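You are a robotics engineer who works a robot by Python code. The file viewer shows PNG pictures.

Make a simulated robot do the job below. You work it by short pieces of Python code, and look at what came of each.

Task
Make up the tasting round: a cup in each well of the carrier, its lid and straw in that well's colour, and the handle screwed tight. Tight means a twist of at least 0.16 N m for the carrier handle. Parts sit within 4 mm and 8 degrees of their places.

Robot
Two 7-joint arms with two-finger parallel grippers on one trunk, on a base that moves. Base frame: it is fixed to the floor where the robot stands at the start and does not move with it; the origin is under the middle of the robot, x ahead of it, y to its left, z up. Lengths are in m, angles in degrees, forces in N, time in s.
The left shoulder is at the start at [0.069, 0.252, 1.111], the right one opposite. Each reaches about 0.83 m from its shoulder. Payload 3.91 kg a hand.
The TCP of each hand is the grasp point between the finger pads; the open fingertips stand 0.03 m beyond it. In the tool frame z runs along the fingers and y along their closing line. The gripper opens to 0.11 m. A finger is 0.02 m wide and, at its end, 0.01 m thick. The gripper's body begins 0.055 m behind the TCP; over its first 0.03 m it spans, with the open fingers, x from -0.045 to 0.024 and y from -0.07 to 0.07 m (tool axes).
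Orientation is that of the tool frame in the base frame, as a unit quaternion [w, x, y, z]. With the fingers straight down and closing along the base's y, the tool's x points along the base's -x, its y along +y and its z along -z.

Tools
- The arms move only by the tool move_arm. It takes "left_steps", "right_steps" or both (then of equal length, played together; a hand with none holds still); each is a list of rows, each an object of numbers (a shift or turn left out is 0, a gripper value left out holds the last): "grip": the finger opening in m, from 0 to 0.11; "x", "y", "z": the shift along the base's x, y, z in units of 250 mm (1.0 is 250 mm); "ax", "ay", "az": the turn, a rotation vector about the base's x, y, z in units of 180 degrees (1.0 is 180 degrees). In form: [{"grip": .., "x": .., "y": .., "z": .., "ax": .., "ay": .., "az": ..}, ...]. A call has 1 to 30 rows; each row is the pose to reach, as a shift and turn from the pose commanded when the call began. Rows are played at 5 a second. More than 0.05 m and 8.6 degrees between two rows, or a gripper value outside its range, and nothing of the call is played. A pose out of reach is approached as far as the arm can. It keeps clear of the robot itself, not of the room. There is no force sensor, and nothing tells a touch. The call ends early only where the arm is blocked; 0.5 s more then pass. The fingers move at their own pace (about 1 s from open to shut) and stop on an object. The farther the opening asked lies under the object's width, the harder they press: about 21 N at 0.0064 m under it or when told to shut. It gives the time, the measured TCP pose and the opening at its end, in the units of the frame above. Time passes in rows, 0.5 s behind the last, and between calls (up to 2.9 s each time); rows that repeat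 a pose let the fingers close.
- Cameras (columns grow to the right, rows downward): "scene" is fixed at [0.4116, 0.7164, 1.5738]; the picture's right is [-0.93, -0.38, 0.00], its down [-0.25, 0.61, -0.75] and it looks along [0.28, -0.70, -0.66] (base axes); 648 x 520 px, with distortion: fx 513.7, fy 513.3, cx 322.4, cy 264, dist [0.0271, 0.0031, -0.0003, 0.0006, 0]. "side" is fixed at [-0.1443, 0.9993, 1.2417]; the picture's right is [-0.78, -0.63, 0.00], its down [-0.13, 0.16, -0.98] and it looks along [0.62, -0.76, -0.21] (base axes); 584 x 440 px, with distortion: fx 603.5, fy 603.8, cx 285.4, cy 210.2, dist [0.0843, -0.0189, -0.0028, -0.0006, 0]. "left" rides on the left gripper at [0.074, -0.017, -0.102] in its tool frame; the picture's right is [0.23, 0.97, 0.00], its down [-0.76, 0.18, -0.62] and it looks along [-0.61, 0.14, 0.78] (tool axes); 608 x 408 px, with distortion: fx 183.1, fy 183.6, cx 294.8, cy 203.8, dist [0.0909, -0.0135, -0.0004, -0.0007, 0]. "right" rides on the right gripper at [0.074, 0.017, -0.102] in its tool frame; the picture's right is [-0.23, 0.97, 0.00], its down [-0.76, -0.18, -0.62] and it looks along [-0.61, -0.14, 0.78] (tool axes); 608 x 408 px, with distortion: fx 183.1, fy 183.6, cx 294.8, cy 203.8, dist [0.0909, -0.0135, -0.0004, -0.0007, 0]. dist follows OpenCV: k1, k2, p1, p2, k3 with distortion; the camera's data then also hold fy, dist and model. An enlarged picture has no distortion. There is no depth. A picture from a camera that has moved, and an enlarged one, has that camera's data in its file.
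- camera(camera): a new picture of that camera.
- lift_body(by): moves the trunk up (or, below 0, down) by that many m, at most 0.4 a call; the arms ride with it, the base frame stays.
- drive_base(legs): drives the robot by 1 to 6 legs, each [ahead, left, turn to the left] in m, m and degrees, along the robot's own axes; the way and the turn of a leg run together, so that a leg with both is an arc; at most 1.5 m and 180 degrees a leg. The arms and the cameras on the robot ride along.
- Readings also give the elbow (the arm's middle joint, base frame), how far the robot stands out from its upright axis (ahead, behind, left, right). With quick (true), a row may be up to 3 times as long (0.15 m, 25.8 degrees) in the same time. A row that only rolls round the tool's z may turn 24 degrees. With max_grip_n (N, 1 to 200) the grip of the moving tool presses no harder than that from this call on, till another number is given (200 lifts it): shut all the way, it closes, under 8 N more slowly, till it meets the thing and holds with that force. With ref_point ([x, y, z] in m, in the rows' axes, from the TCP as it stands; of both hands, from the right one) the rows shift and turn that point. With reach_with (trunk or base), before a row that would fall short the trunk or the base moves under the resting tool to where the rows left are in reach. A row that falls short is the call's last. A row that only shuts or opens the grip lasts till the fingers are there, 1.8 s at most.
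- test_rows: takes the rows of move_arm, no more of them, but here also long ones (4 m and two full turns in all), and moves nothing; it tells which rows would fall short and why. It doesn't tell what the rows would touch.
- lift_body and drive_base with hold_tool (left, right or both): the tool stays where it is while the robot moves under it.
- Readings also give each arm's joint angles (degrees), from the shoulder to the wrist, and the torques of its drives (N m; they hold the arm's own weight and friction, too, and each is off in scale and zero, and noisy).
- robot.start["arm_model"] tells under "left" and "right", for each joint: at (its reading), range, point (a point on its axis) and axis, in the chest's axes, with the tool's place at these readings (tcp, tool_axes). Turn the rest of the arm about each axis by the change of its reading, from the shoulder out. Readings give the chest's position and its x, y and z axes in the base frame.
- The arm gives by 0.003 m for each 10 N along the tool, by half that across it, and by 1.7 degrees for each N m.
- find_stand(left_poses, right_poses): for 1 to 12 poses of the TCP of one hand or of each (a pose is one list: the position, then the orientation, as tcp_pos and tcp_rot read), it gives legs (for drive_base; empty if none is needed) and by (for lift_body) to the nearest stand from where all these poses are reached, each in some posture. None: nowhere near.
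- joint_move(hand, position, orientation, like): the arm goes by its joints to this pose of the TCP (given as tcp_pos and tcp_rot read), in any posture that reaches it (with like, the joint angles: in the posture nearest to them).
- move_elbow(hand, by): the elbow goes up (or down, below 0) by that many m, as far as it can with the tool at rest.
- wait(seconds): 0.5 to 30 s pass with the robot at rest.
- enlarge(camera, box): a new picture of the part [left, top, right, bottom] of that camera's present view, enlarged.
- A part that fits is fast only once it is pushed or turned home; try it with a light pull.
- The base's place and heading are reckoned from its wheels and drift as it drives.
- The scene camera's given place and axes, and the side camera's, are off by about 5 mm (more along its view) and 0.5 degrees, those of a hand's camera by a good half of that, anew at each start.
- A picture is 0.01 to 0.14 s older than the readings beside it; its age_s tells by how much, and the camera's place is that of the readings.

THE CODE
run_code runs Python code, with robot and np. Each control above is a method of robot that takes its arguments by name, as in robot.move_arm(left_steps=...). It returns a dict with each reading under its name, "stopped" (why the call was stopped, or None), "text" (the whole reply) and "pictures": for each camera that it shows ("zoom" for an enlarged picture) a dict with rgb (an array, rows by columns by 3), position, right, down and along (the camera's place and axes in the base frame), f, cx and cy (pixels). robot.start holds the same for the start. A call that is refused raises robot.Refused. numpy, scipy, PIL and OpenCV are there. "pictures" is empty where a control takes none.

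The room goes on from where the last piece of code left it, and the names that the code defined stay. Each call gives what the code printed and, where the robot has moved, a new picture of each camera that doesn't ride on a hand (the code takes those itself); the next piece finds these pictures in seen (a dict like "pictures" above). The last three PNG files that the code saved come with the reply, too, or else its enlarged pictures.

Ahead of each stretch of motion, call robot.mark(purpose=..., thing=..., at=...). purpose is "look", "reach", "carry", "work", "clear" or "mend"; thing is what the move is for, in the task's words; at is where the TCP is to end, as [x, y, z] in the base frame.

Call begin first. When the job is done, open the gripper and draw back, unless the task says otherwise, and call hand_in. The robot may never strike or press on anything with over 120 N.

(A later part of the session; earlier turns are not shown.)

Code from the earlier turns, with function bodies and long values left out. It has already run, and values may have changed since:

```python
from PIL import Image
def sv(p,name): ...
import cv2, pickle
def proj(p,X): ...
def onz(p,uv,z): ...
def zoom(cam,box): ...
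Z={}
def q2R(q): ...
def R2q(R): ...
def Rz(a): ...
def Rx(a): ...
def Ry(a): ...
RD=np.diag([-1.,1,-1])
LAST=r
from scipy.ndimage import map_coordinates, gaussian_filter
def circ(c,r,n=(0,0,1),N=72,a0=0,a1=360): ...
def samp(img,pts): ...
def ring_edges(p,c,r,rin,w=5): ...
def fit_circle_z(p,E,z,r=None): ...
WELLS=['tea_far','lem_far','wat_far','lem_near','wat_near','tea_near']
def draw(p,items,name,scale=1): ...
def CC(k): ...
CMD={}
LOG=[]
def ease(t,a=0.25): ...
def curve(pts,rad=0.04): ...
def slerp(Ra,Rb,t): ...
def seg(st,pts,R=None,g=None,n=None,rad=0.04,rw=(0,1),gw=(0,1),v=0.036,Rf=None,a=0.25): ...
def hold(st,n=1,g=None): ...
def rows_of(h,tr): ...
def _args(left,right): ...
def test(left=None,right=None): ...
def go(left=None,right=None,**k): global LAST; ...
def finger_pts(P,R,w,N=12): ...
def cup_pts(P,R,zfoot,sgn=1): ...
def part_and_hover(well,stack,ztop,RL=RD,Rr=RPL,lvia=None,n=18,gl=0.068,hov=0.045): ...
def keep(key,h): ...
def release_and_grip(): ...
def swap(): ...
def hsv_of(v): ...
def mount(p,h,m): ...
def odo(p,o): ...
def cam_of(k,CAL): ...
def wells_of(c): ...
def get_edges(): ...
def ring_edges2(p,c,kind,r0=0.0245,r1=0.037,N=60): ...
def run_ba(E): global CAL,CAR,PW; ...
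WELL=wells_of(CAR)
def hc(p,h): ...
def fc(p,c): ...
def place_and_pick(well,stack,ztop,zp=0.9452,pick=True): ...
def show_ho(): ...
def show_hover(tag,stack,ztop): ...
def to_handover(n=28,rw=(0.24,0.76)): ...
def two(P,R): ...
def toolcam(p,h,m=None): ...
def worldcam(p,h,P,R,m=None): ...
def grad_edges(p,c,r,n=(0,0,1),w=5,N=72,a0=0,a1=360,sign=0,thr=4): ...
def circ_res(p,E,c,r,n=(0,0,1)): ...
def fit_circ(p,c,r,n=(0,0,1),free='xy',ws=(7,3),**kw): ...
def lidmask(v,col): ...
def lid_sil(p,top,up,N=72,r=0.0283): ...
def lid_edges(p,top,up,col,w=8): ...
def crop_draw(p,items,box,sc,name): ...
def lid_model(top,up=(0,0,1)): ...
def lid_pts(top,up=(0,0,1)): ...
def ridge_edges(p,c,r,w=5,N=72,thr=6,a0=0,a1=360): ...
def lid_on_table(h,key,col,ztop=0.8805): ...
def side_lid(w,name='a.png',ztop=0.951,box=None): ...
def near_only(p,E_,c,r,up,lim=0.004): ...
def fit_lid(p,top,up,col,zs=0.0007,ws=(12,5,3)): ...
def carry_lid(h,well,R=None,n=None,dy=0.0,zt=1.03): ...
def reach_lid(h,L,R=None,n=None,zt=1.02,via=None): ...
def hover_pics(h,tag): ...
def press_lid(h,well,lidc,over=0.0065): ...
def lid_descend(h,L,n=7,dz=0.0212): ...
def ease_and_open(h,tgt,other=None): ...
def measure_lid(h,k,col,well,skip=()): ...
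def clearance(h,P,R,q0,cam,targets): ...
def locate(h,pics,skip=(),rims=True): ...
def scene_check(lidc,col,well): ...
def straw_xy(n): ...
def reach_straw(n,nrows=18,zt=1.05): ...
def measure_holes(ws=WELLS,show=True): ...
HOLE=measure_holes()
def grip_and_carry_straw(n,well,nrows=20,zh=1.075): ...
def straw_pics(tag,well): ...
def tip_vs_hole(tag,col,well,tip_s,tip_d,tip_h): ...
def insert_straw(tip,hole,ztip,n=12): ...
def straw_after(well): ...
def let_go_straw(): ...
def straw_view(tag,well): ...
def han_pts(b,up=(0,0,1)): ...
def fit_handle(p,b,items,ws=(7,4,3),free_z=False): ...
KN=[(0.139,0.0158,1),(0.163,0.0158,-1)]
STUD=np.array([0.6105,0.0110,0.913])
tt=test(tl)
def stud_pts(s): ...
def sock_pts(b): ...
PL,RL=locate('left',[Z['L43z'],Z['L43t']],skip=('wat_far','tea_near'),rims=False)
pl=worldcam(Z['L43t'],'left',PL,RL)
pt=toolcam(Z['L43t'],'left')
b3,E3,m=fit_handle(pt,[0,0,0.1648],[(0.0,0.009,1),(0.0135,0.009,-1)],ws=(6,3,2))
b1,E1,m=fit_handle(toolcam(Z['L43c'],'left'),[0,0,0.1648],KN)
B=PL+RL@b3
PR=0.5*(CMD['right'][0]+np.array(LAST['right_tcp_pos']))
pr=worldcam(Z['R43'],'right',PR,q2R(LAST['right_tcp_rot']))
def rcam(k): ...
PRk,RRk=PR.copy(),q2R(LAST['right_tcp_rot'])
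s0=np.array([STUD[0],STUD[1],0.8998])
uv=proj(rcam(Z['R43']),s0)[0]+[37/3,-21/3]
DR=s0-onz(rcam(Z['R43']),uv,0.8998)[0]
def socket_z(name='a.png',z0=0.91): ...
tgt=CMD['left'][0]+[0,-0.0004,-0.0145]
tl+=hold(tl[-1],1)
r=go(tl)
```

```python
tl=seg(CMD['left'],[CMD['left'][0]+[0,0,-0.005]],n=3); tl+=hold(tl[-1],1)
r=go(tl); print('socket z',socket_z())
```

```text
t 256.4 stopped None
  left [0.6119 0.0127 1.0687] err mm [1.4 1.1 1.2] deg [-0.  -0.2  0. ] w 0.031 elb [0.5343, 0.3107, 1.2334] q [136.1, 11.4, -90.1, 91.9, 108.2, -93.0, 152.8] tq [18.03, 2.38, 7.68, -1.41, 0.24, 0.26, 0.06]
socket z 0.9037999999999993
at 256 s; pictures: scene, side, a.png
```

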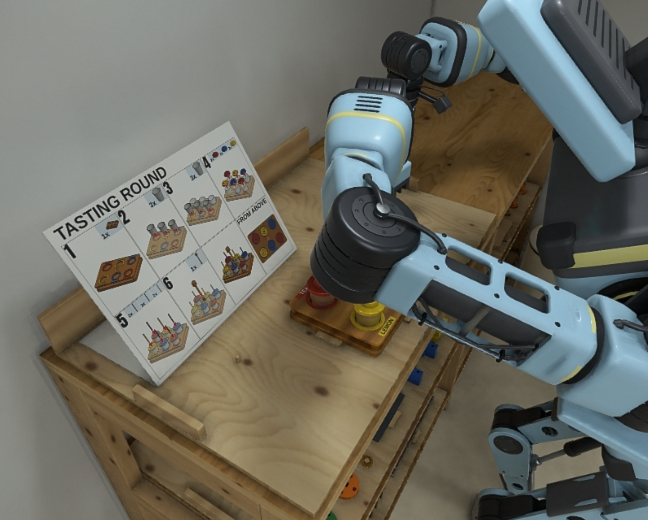

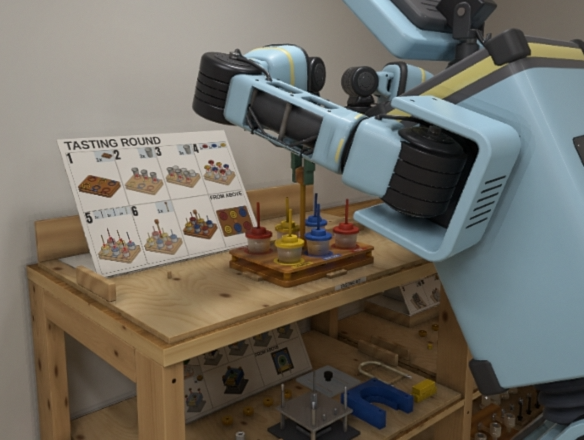

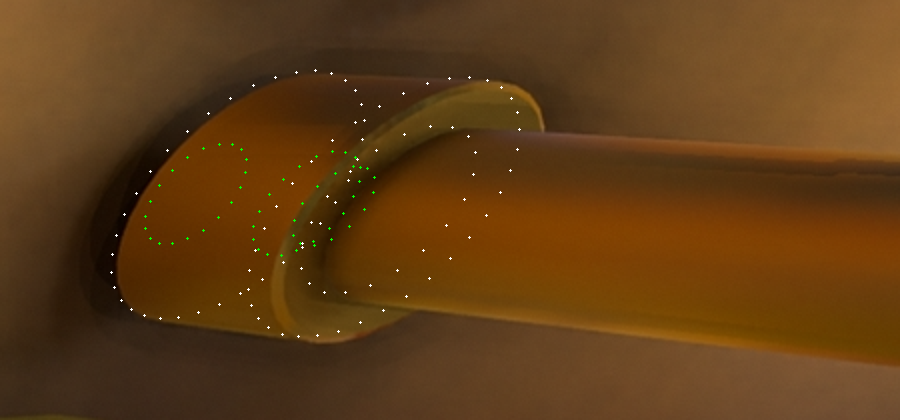

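```python
def edge_px(name='a.png'):
    k=zoom('right',[490,25,592,93]); img=gaussian_filter(k['rgb'].astype(float),(0.8,0.8,0)); sv(k,name)
    row=img[246:256].mean(0)[:,0]; g=np.gradient(row); j=170+np.argmax(g[170:330]); w=np.maximum(g[j-3:j+4],0)**2
    x=(w@np.arange(j-3,j+4))/w.sum(); return round(float(x),1),round(0.9088+(x-231.5)/5250,4)
print(edge_px('b.png'))
YAW=72.0
def turn(deg,step=15,dz=0.0,holdn=0):
    global YAW
    st=CMD['left']; tr=[]
    if dz: tr+=seg(st,[st[0]+[0,0,dz]],n=2); st=tr[-1]
    n=max(int(np.ceil(abs(deg)/step/0.8)),2)
    for i in range(1,n+1): tr.append([st[0],Rz(YAW-deg*float(ease(i/n,0.2)))@RD,st[2]])
    tr+=hold(tr[-1],holdn)
    r=go(tr); YAW-=deg; print('yaw',YAW,'q7',r['left_joint angles'][6],'tq7',r['left_joint torques'][6]); return r
robot.mark(purpose='work',thing='carrier handle, screw on',at=[0.6105,0.011,1.065])
r=turn(120,dz=-0.0015); print(edge_px())
sv(zoom('left',[215,80,385,230]),'c.png')
```

```text
(208.1, np.float64(0.9044))
t 259.1 stopped None
  left [0.612  0.0123 1.0683] err mm [1.5 0.7 2.3] deg [-0.3 -0.   0.1] w 0.031 elb [0.5434, 0.3062, 1.1959] q [127.5, 11.0, -80.7, 92.2, 100.6, -100.5, 35.0] tq [16.97, 1.89, 6.58, 0.19, 0.28, -0.17, 0.03]
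yaw -48.0 q7 35.0 tq7 0.03
(207.3, np.float64(0.9042))
at 259 s; pictures: scene, side, b.png, a.png, c.png
```

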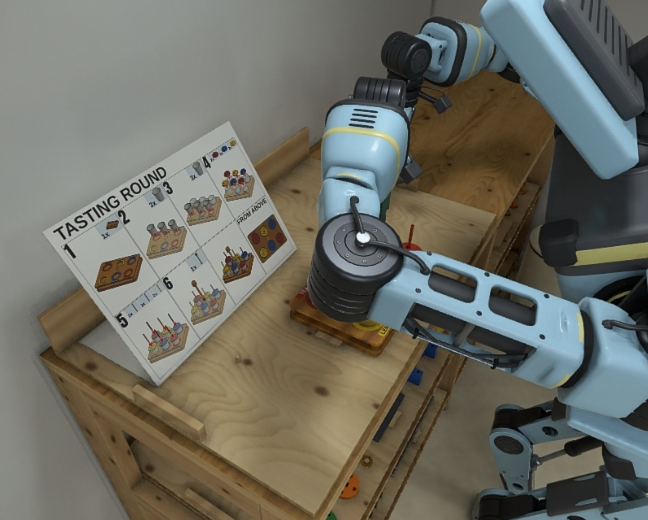

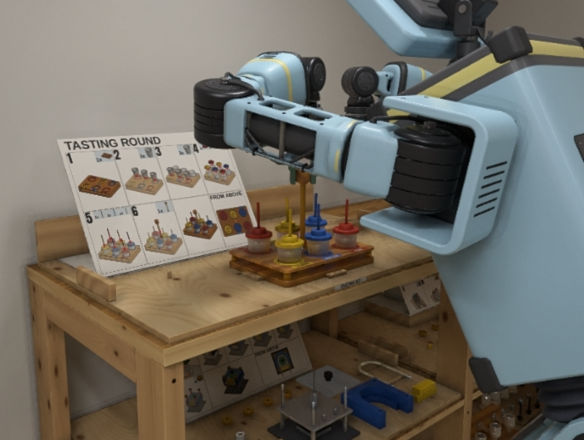

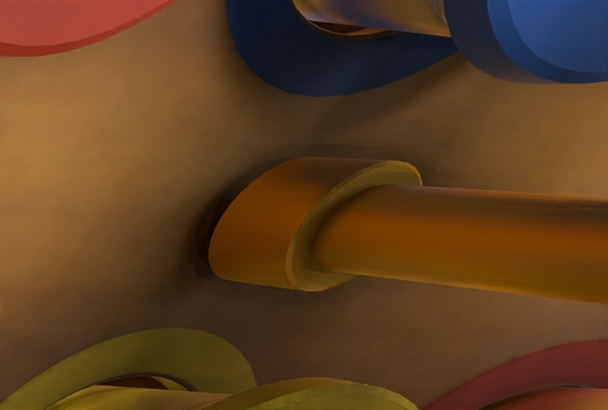

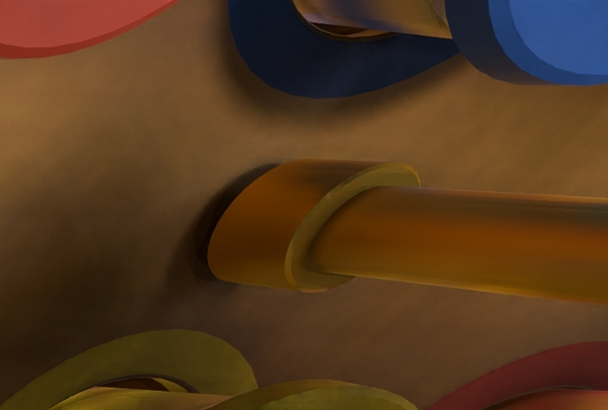

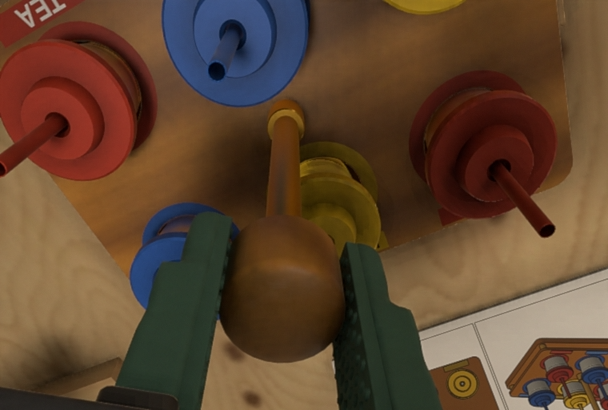

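```python
def sock_meas(name='a.png'):
    k=zoom('right',[490,25,592,93]); sv(k,name); g=cv2.cvtColor(k['rgb'],cv2.COLOR_RGB2HSV)
    def feat(im):
        f=im.astype(np.float32); return cv2.GaussianBlur(f[...,2]/(f.sum(2)+10),(0,0),1.0)
    a=feat(Z['R43']['rgb'])[10:110,215:420]; b=feat(k['rgb'])[0:125,195:440]
    m=cv2.matchTemplate(b,a,cv2.TM_CCOEFF_NORMED); iy,ix=np.unravel_index(m.argmax(),m.shape)
    sub=lambda v:(v[0]-v[2])/(2*(v[0]-2*v[1]+v[2]))
    dx=ix-20+sub(m[iy,ix-1:ix+2]); dy=iy-10+sub(m[iy-1:iy+2,ix])
    img=gaussian_filter(k['rgb'].astype(float),(0.8,0.8,0)); y0=int(round(250+dy))
    row=img[y0-4:y0+5].mean(0)[:,0]; g=np.gradient(row); j=165+np.argmax(g[165:270]); w=np.maximum(g[j-3:j+4],0)**2
    x=(w@np.arange(j-3,j+4))/w.sum()-dx
    print('shift',round(float(dx),1),round(float(dy),1),'edge',round(float(x),1),'gap mm',round(float(9.0+(x-231.5)/5.25),2)); return x
sock_meas('b.png')
r=turn(195,step=18); sock_meas()
sv(zoom('left',[215,80,385,230]),'c.png')
```

```text
shift -3.6 3.4 edge 210.7 gap mm 5.03
t 262.3 stopped None
  left [0.6112 0.0123 1.0665] err mm [0.7 0.7 0.5] deg [ 0.2  0.  -0.1] w 0.031 elb [0.5464, 0.3042, 1.1892] q [126.3, 10.6, -79.3, 91.9, 99.5, -102.1, -160.1] tq [17.9, 1.5, 7.56, 0.21, 0.18, 0.18, -0.01]
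yaw -243.0 q7 -160.1 tq7 -0.01
shift -6.1 4.4 edge 207.0 gap mm 4.33
at 262 s; pictures: scene, side, b.png, a.png, c.png
```

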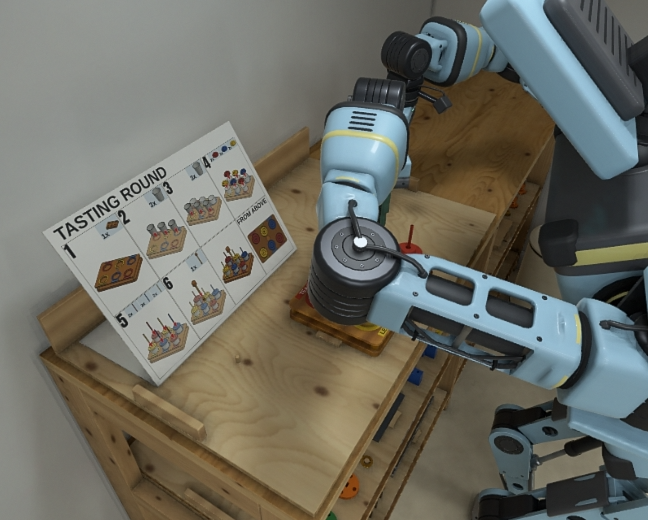

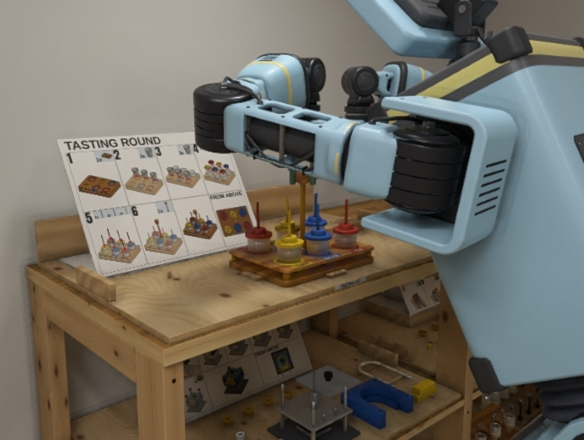

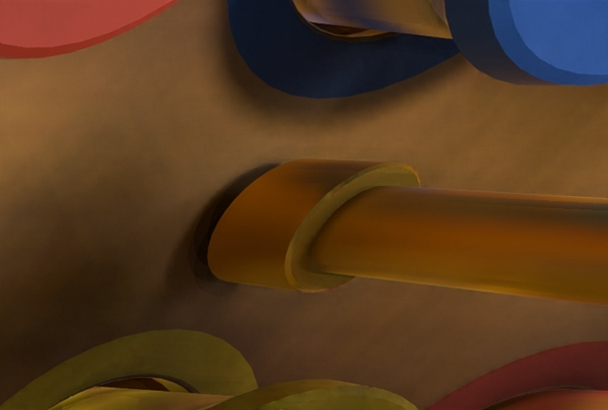

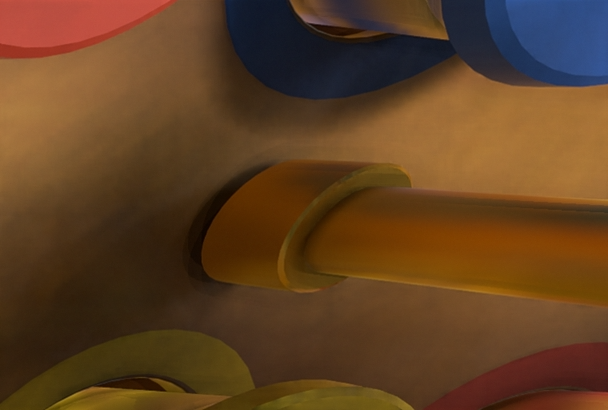

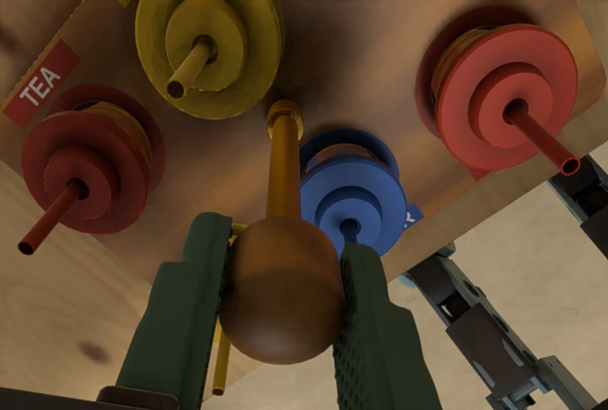

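```python
def roll_rows(deg,step,dz=0.0,g=None):
    st=CMD['left']; n=max(int(np.ceil(abs(deg)/step/0.85)),2)
    return [[st[0]+[0,0,dz*float(ease(i/n,0.15))],Rz(YAW-deg*float(ease(i/n,0.15)))@RD,st[2] if g is None else g] for i in range(1,n+1)]
def rewind(deg,force):
    global YAW
    robot.mark(purpose='work',thing='carrier handle, new grip',at=CMD['left'][0].tolist())
    tr=hold(CMD['left'],1,g=0.046)+roll_rows(-deg,22,g=0.046); tr+=hold(tr[-1],1); tr+=hold(tr[-1],1,g=0.0)
    r=go(tr,max_grip_n=force); YAW+=deg; assert 0.027<r['left_width']<0.034; return r
def screw(deg,step=20,dz=None):
    global YAW
    dz=-0.00128*deg/360 if dz is None else dz
    robot.mark(purpose='work',thing='carrier handle, screw on',at=(CMD['left'][0]+[0,0,dz]).tolist())
    try: r=go(roll_rows(deg,step,dz))
    except robot.Refused as e:
        print('refused',e); r=go(roll_rows(deg,step))
    YAW-=deg; print('yaw',YAW,'q7',r['left_joint angles'][6],'tq7',r['left_joint torques'][6]); return r
r=rewind(320,14); sock_meas('b.png')
r=screw(320); sock_meas()
sv(zoom('left',[215,80,385,230]),'c.png')
```

```text
t 268.5 stopped None
  left [0.6118 0.0128 1.0657] err mm [ 1.3  1.2 -0.3] deg [-0.3 -0.1  0.1] w 0.0311 elb [0.5004, 0.2951, 1.3099] q [151.5, 8.8, -110.1, 92.3, 124.1, -76.7, 150.4] tq [18.22, 2.76, 7.68, -2.81, 0.59, 0.18, 0.1]
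shift -3.1 3.7 edge 206.3 gap mm 4.2
t 273.0 stopped None
  left [0.6097 0.0118 1.0644] err mm [-0.8  0.2 -0.5] deg [ 0.  -0.2  0.1] w 0.0311 elb [0.5469, 0.3001, 1.1834] q [124.7, 10.6, -78.1, 92.7, 97.9, -102.9, -159.5] tq [21.04, 1.41, 9.15, -0.32, 0.26, 0.2, 0.07]
yaw -243.0 q7 -159.5 tq7 0.07
shift 5.7 -1.2 edge 195.1 gap mm 2.08
at 273 s; pictures: scene, side, b.png, a.png, c.png
```

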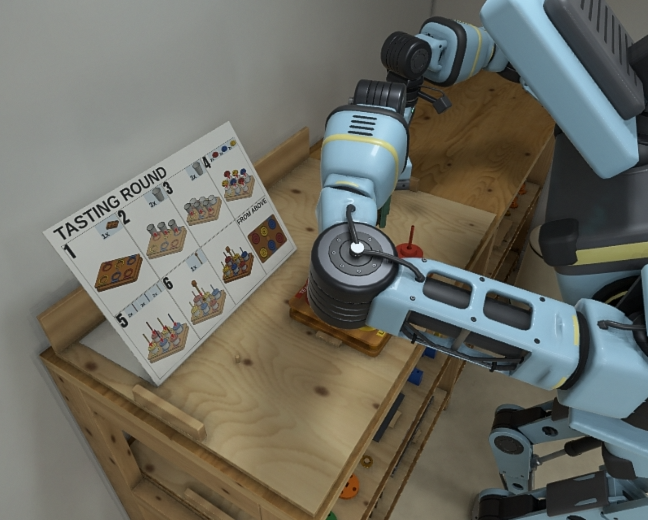

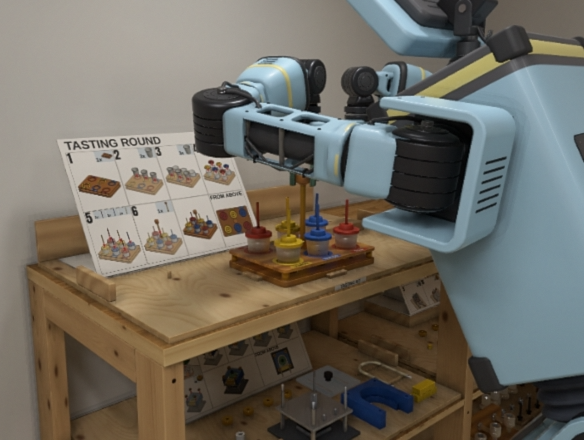

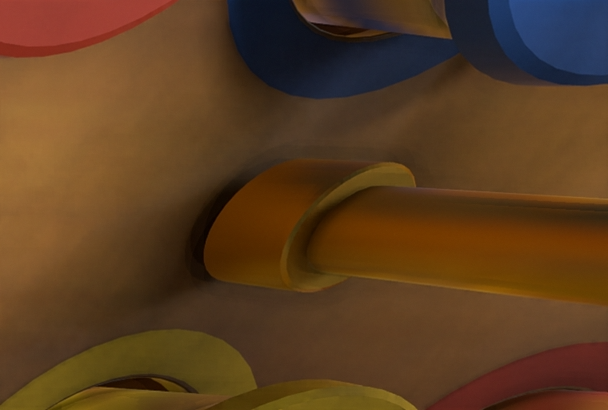

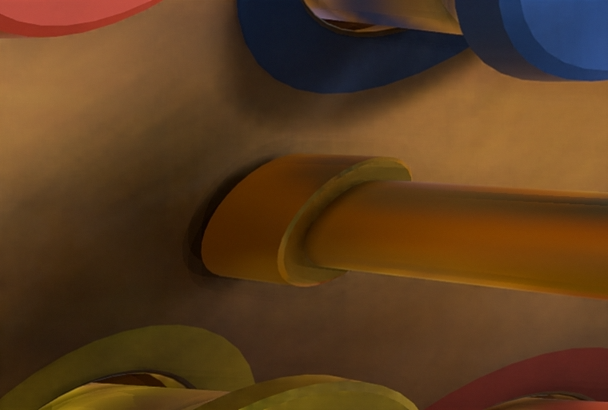

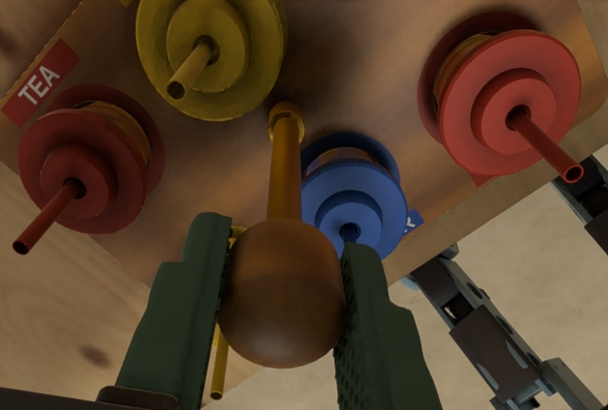

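```python
def side_check(name='a.png'):
    k=zoom('side',[222,200,382,320]); p=fc(k,'d')
    draw(p,[(proj(p,circ(WELL[w],0.0308,N=40)),'lime') for w in WELLS]+[(proj(p,circ(HOLE[w]*[1,1,0]+[0,0,0.9498],0.0145,N=20)),'white') for w in WELLS],name,2); return k
k=side_check()
im=np.concatenate([Z['d_car']['rgb'][140:360],k['rgb'][140:360]],0); Image.fromarray(im).resize((1168,880),Image.BICUBIC).save('b.png')
print(LAST['text'])
```

```text
clock: 273.0
left_tcp_pos: [0.6097, 0.0118, 1.0644]
left_tcp_rot: [-0.001, 0.853, -0.522, 0.001]
left_width: 0.0311
left_joint angles: [124.7, 10.6, -78.1, 92.7, 97.9, -102.9, -159.5]
left_joint torques: [21.04, 1.41, 9.15, -0.32, 0.26, 0.2, 0.07]
left_elbow: [0.5469, 0.3001, 1.1834]
right_tcp_pos: [0.6343, -0.2348, 1.0558]
right_tcp_rot: [0.0, -0.045, 0.999, -0.002]
right_width: 0.0699
right_joint angles: [133.8, 51.1, -91.8, 106.7, 103.1, -97.9, 51.3]
right_joint torques: [16.29, -2.8, 8.34, -2.95, 0.04, -0.02, 0.15]
right_elbow: [0.4431, -0.4716, 1.1979]
left joints allow a turn about the tool's z of: [10.0, -350.0]
trunk travel left (down, up): [-0.395, 0.119]
robot x, y, heading: [0.1527, 0.0179, 0.3]
stands out: [0.532, 0.292, 0.347, 0.56]
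chest position: [0.2005, 0.0204, 1.1411]
chest axes: [[0.8894, 0.0025, -0.4571], [-0.0028, 1.0, -0.0001], [0.4571, 0.0013, 0.8894]]
at 273 s; pictures: a.png, b.png
```

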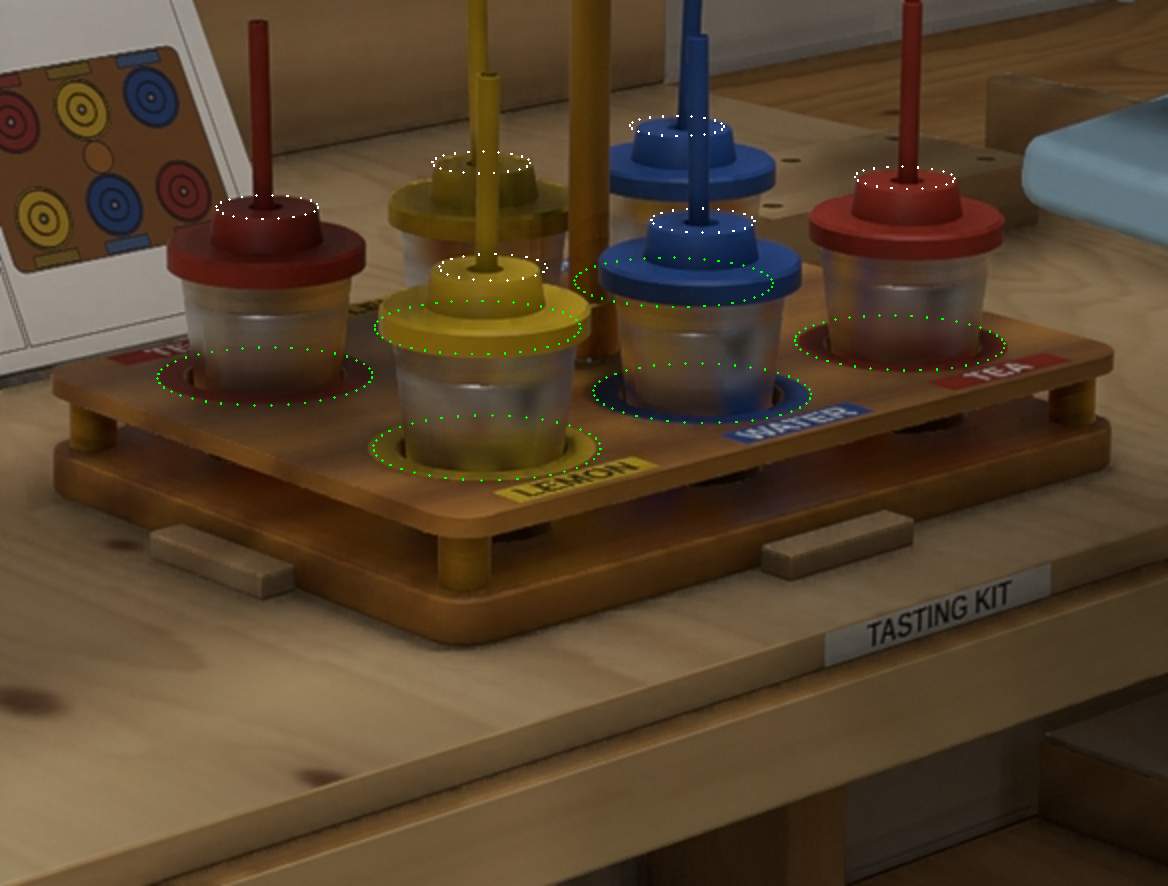

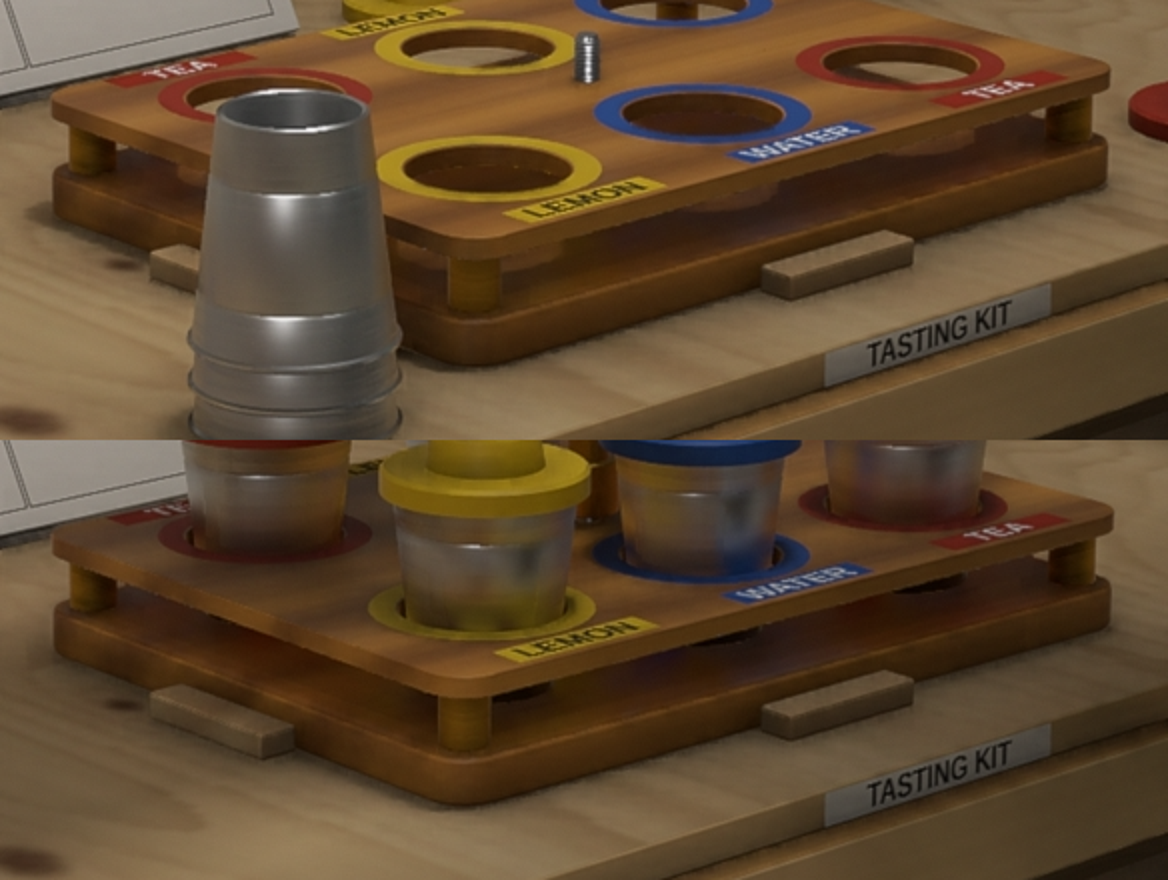

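```python
sock_meas('a.png'); side_check('b.png')
k=robot.camera(camera='scene'); sv(k['pictures']['scene'],'c.png')
for c,r in LOG[-8:]:
    print(r['clock'], c['left'][0], r['left_tcp_pos'], r['left_width'], r['left_joint angles'][6], r['left_joint torques'])
```

```text
shift 5.7 -1.1 edge 195.1 gap mm 2.07
249.0 [0.7613 0.251  1.0275] [0.763, 0.2518, 1.0279] 0.031 125.7 [21.61, 0.4, 7.79, 0.01, 0.24, 0.18, 0.06]
254.1 [0.6105 0.012  1.087 ] [0.6118, 0.0129, 1.0882] 0.031 152.3 [19.02, 3.14, 8.19, -1.71, 0.17, 0.19, 0.05]
255.5 [0.6105 0.0116 1.0725] [0.6103, 0.0119, 1.0709] 0.031 152.7 [19.06, 2.76, 8.43, -1.11, 0.18, 0.16, 0.09]
256.4 [0.6105 0.0116 1.0675] [0.6119, 0.0127, 1.0687] 0.031 152.8 [18.03, 2.38, 7.68, -1.41, 0.24, 0.26, 0.06]
259.1 [0.6105 0.0116 1.066 ] [0.612, 0.0123, 1.0683] 0.031 35.0 [16.97, 1.89, 6.58, 0.19, 0.28, -0.17, 0.03]
262.3 [0.6105 0.0116 1.066 ] [0.6112, 0.0123, 1.0665] 0.031 -160.1 [17.9, 1.5, 7.56, 0.21, 0.18, 0.18, -0.01]
268.5 [0.6105 0.0116 1.066 ] [0.6118, 0.0128, 1.0657] 0.0311 150.4 [18.22, 2.76, 7.68, -2.81, 0.59, 0.18, 0.1]
273.0 [0.6105 0.0116 1.0649] [0.6097, 0.0118, 1.0644] 0.0311 -159.5 [21.04, 1.41, 9.15, -0.32, 0.26, 0.2, 0.07]
at 273 s; pictures: a.png, b.png, c.png
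```

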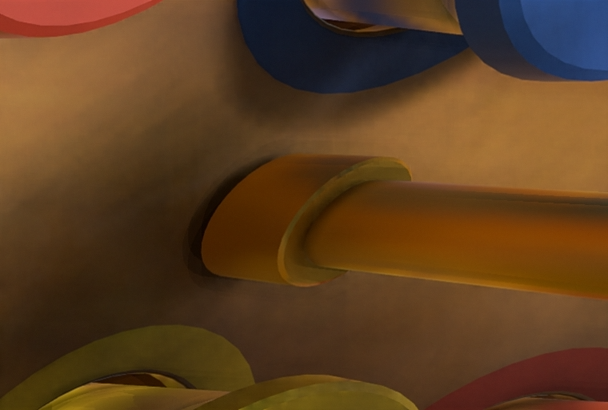

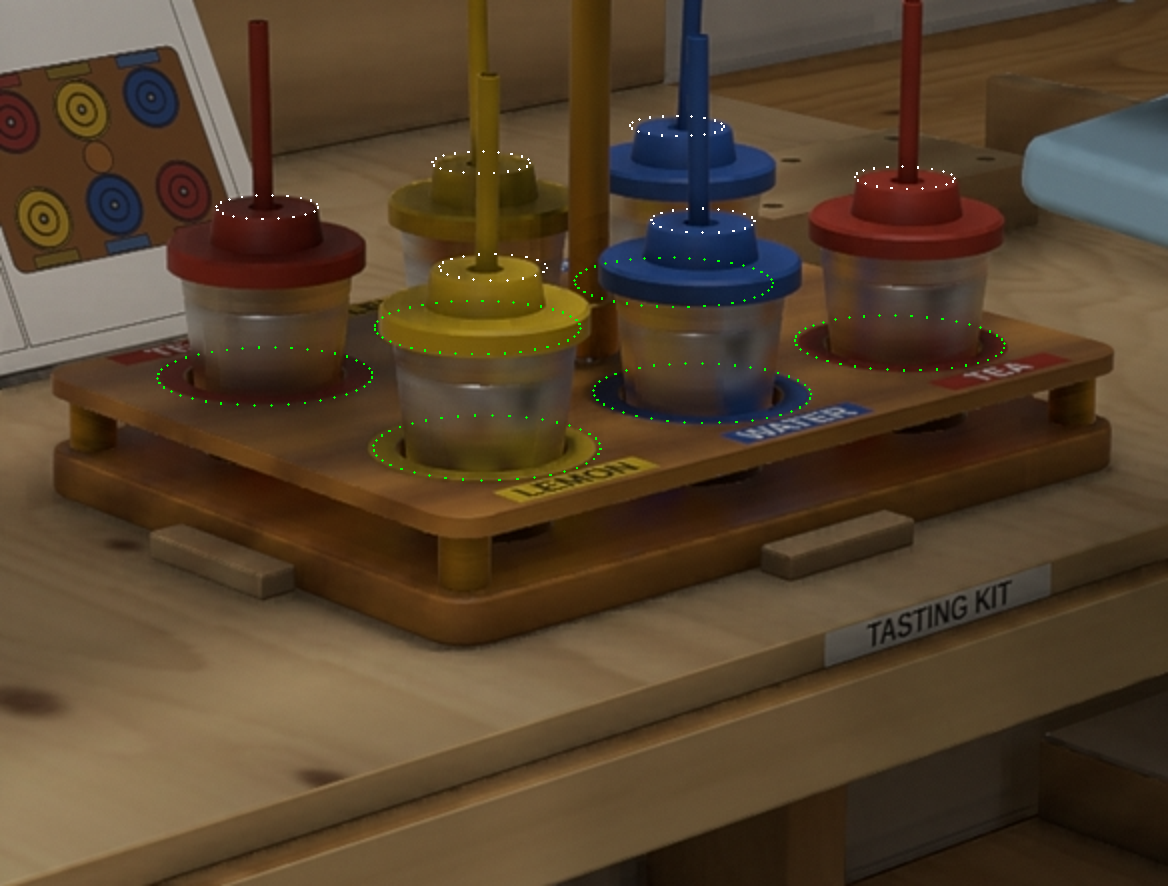

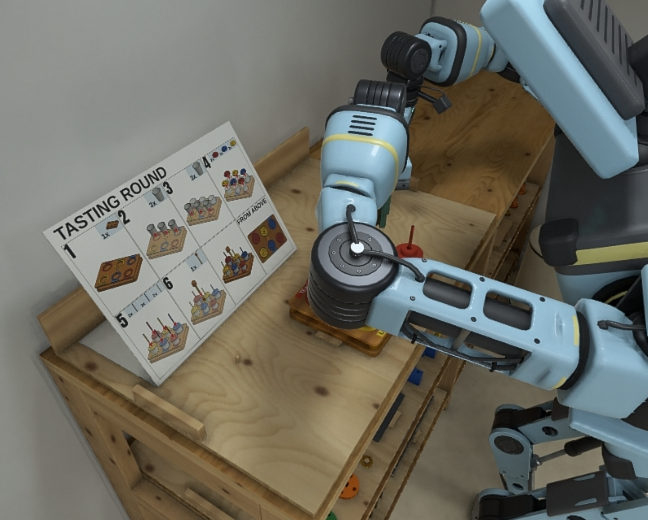

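```python
r=rewind(320,14)
sock_meas('a.png')
r=screw(160,20,-0.0015)
sock_meas('b.png'); side_check('c.png')
```

```text
t 279.3 stopped None
  left [0.6117 0.0132 1.0659] err mm [1.2 1.6 1. ] deg [ 0.1  0.1 -0.2] w 0.031 elb [0.5025, 0.298, 1.3033] q [150.5, 9.0, -108.7, 92.0, 123.1, -78.2, 150.7] tq [16.8, 3.39, 6.41, -2.94, 0.15, 0.2, 0.05]
shift 4.9 0.0 edge 195.2 gap mm 2.09
t 281.7 stopped None
  left [0.6103 0.0122 1.0659] err mm [-0.2  0.6  2.5] deg [-0.2 -0.1  0.2] w 0.031 elb [0.5346, 0.3111, 1.2336] q [135.4, 11.6, -90.2, 92.4, 107.7, -92.4, -1.9] tq [17.02, 1.52, 7.38, -0.4, 0.21, 0.08, 0.02]
yaw -83.0 q7 -1.9 tq7 0.02
shift 2.7 1.0 edge 192.9 gap mm 1.65
at 282 s; pictures: scene, side, a.png, b.png, c.png
```

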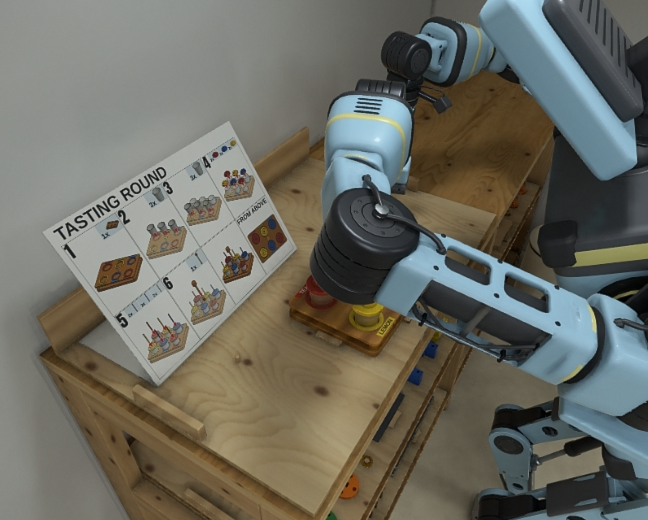

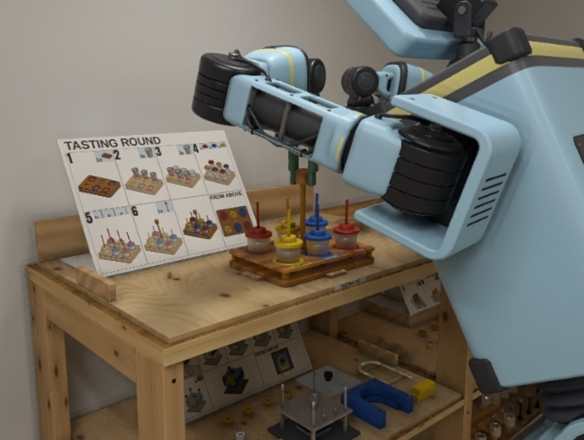

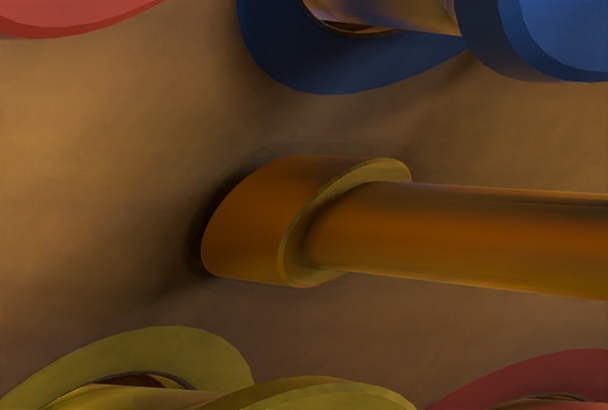

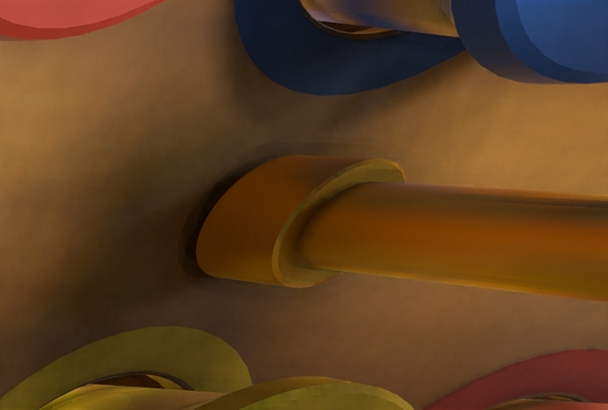

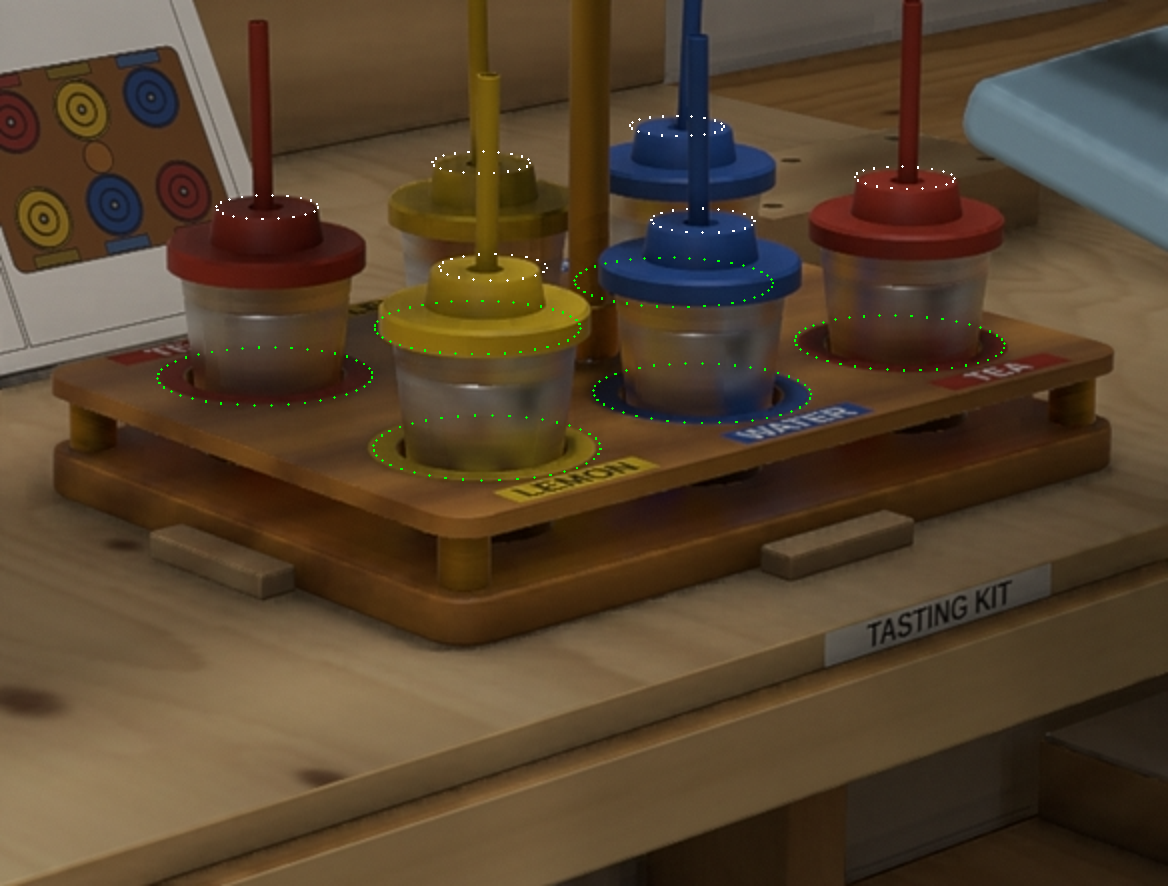

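```python
r=screw(160,20,0.0)
sock_meas('b.png'); side_check('c.png')
```

```text
t 284.1 stopped None
  left [0.6113 0.0107 1.0653] err mm [ 0.8 -0.9  1.9] deg [-0.1  0.1 -0. ] w 0.031 elb [0.5466, 0.3056, 1.1877] q [126.1, 10.8, -79.3, 92.3, 99.4, -101.8, -159.8] tq [18.03, 1.58, 8.11, 0.02, 0.11, 0.22, 0.0]
yaw -243.0 q7 -159.8 tq7 0.0
shift 3.3 0.0 edge 190.3 gap mm 1.15
at 284 s; pictures: scene, side, b.png, c.png
```

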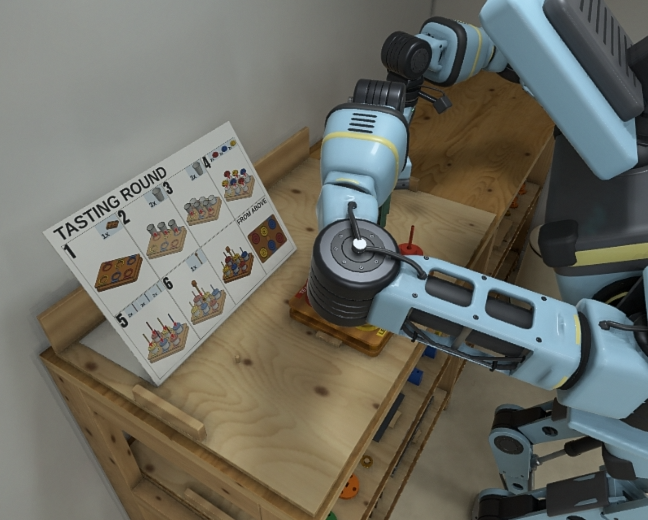

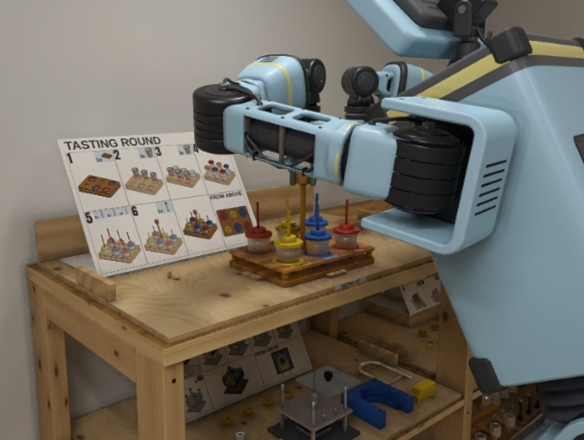

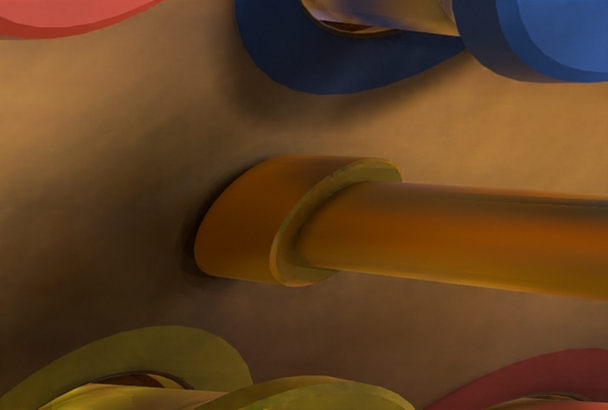

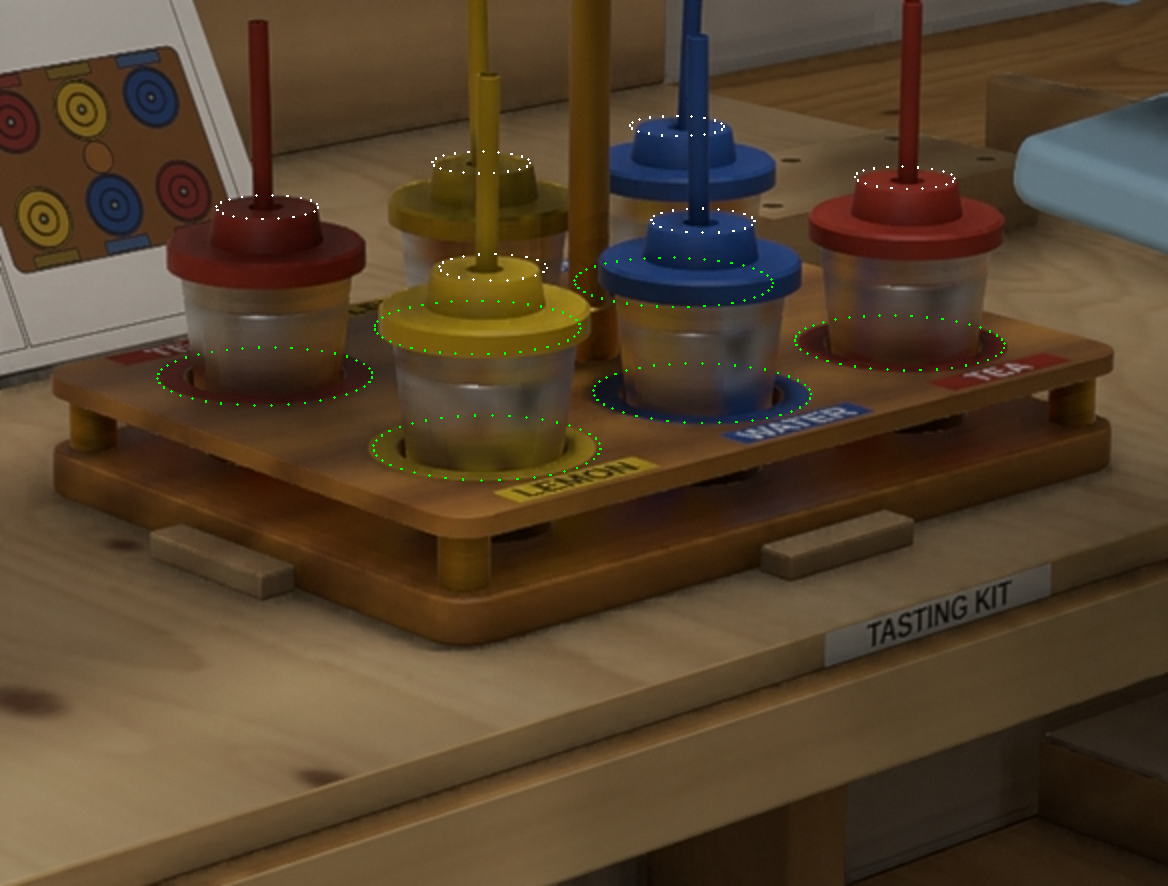

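```python
r=rewind(320,14)
sock_meas('a.png')
r=screw(160,20,-0.001)
sock_meas('b.png'); side_check('c.png')
```

```text
t 289.6 stopped None
  left [0.61   0.0112 1.0631] err mm [-0.5 -0.4 -0.3] deg [0.1 0.1 0.1] w 0.0311 elb [0.5039, 0.2981, 1.3029] q [149.5, 9.1, -108.7, 92.3, 122.4, -77.9, 151.4] tq [18.53, 4.08, 7.02, -2.82, 0.24, 0.18, 0.12]
shift 5.4 -0.2 edge 189.9 gap mm 1.08
t 292.1 stopped None
  left [0.6099 0.011  1.0626] err mm [-0.6 -0.6  0.2] deg [-0.1 -0.1  0.1] w 0.0311 elb [0.5342, 0.3105, 1.2327] q [134.8, 11.6, -90.4, 92.5, 107.3, -92.3, -1.9] tq [18.89, 2.42, 8.13, -1.58, 0.33, -0.1, 0.05]
yaw -83.0 q7 -1.9 tq7 0.05
shift 2.1 -1.9 edge 187.9 gap mm 0.7
at 292 s; pictures: scene, side, a.png, b.png, c.png
```

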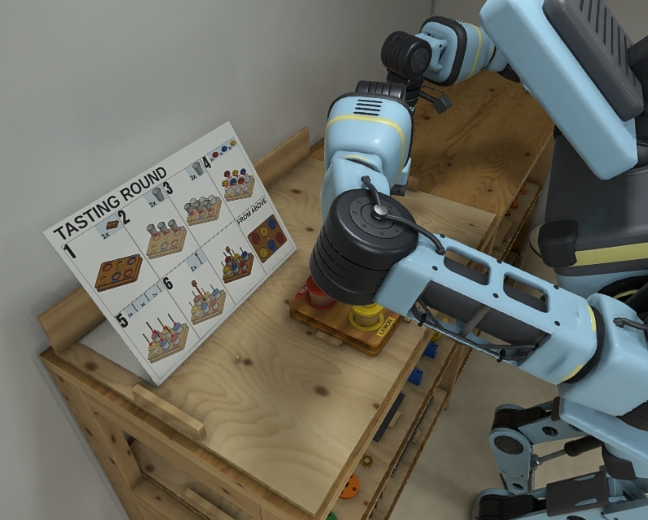

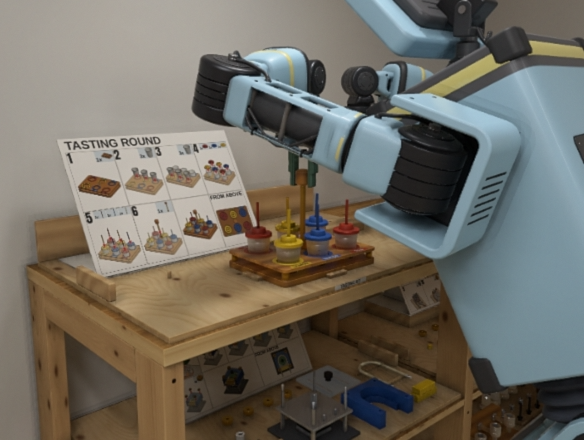

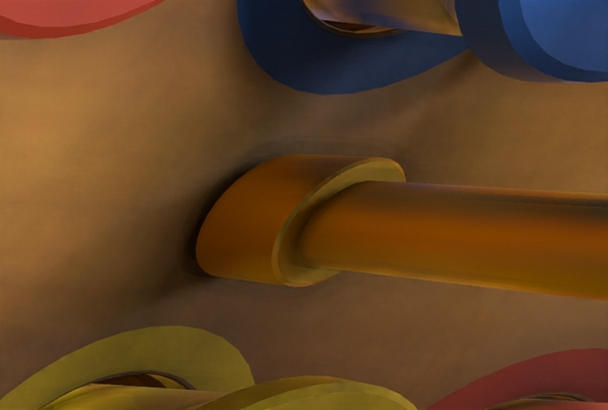

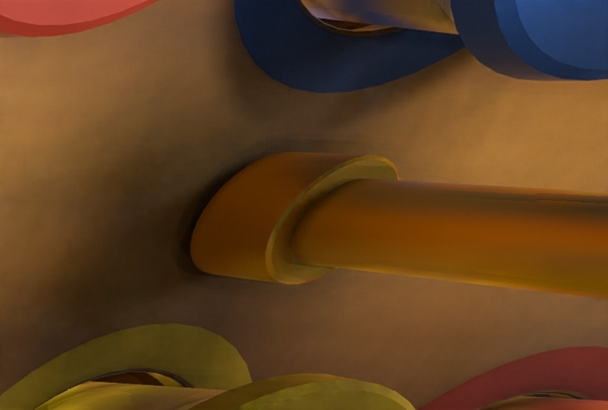

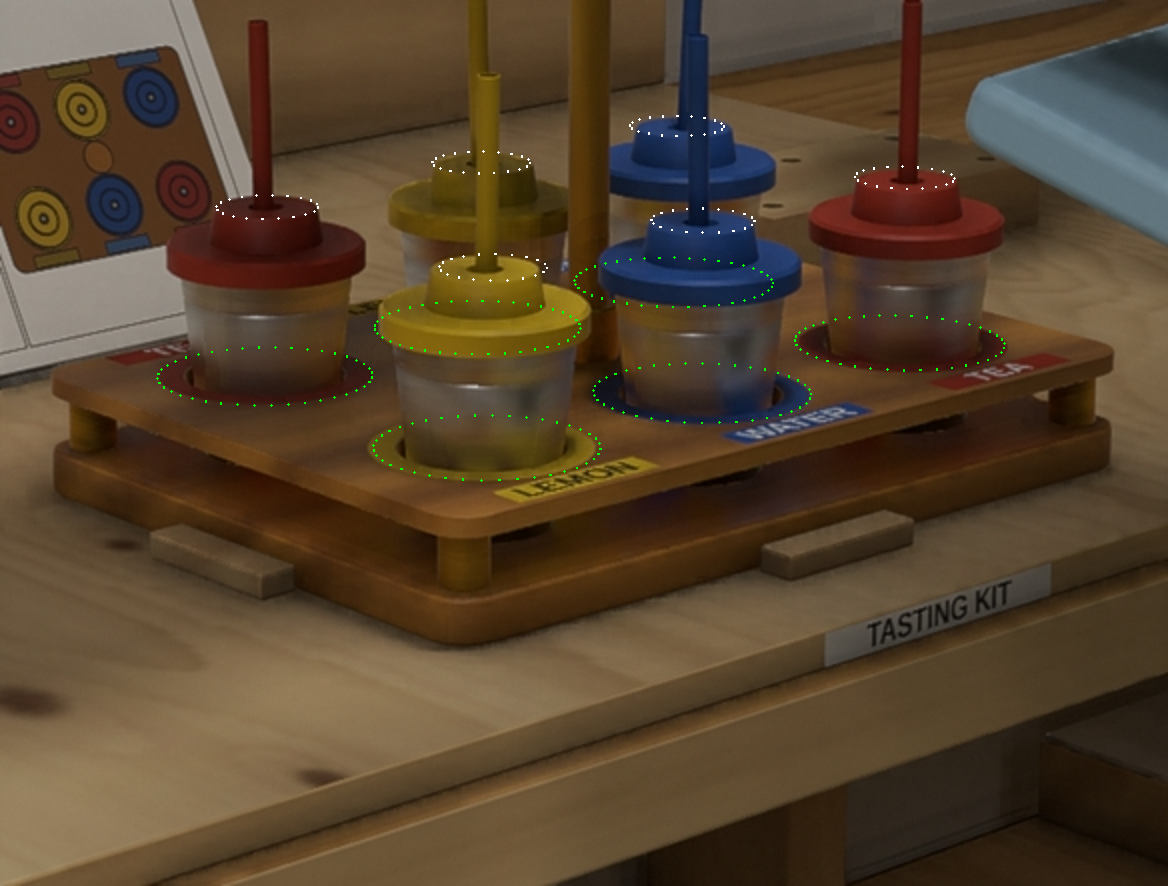

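```python
r=screw(80,18,-0.0015); sock_meas('a.png')
if r['left_joint torques'][6]>-0.1:
    r=screw(80,18,0.0); sock_meas('b.png')
side_check('c.png')
```

```text
t 293.7 stopped None
  left [0.6102 0.0118 1.0637] err mm [-0.3  0.2  2.8] deg [ 0.  -0.1 -0.2] w 0.0311 elb [0.5421, 0.3125, 1.2068] q [129.3, 11.4, -84.5, 92.6, 102.5, -97.1, -80.8] tq [17.36, 1.55, 6.33, -0.21, 0.27, -0.08, 0.06]
yaw -163.0 q7 -80.8 tq7 0.06
shift 0.1 0.3 edge 187.1 gap mm 0.54
t 295.2 stopped None
  left [0.6102 0.0121 1.0635] err mm [-0.3  0.5  2.6] deg [-0.3  0.  -0.1] w 0.0311 elb [0.5459, 0.3075, 1.1866] q [126.7, 10.9, -79.7, 92.5, 99.8, -101.4, -159.9] tq [18.17, 1.08, 7.37, -0.39, 0.22, -0.02, 0.08]
yaw -243.0 q7 -159.9 tq7 0.08
shift 1.4 -2.4 edge 185.1 gap mm 0.16
at 295 s; pictures: scene, side, a.png, b.png, c.png
```

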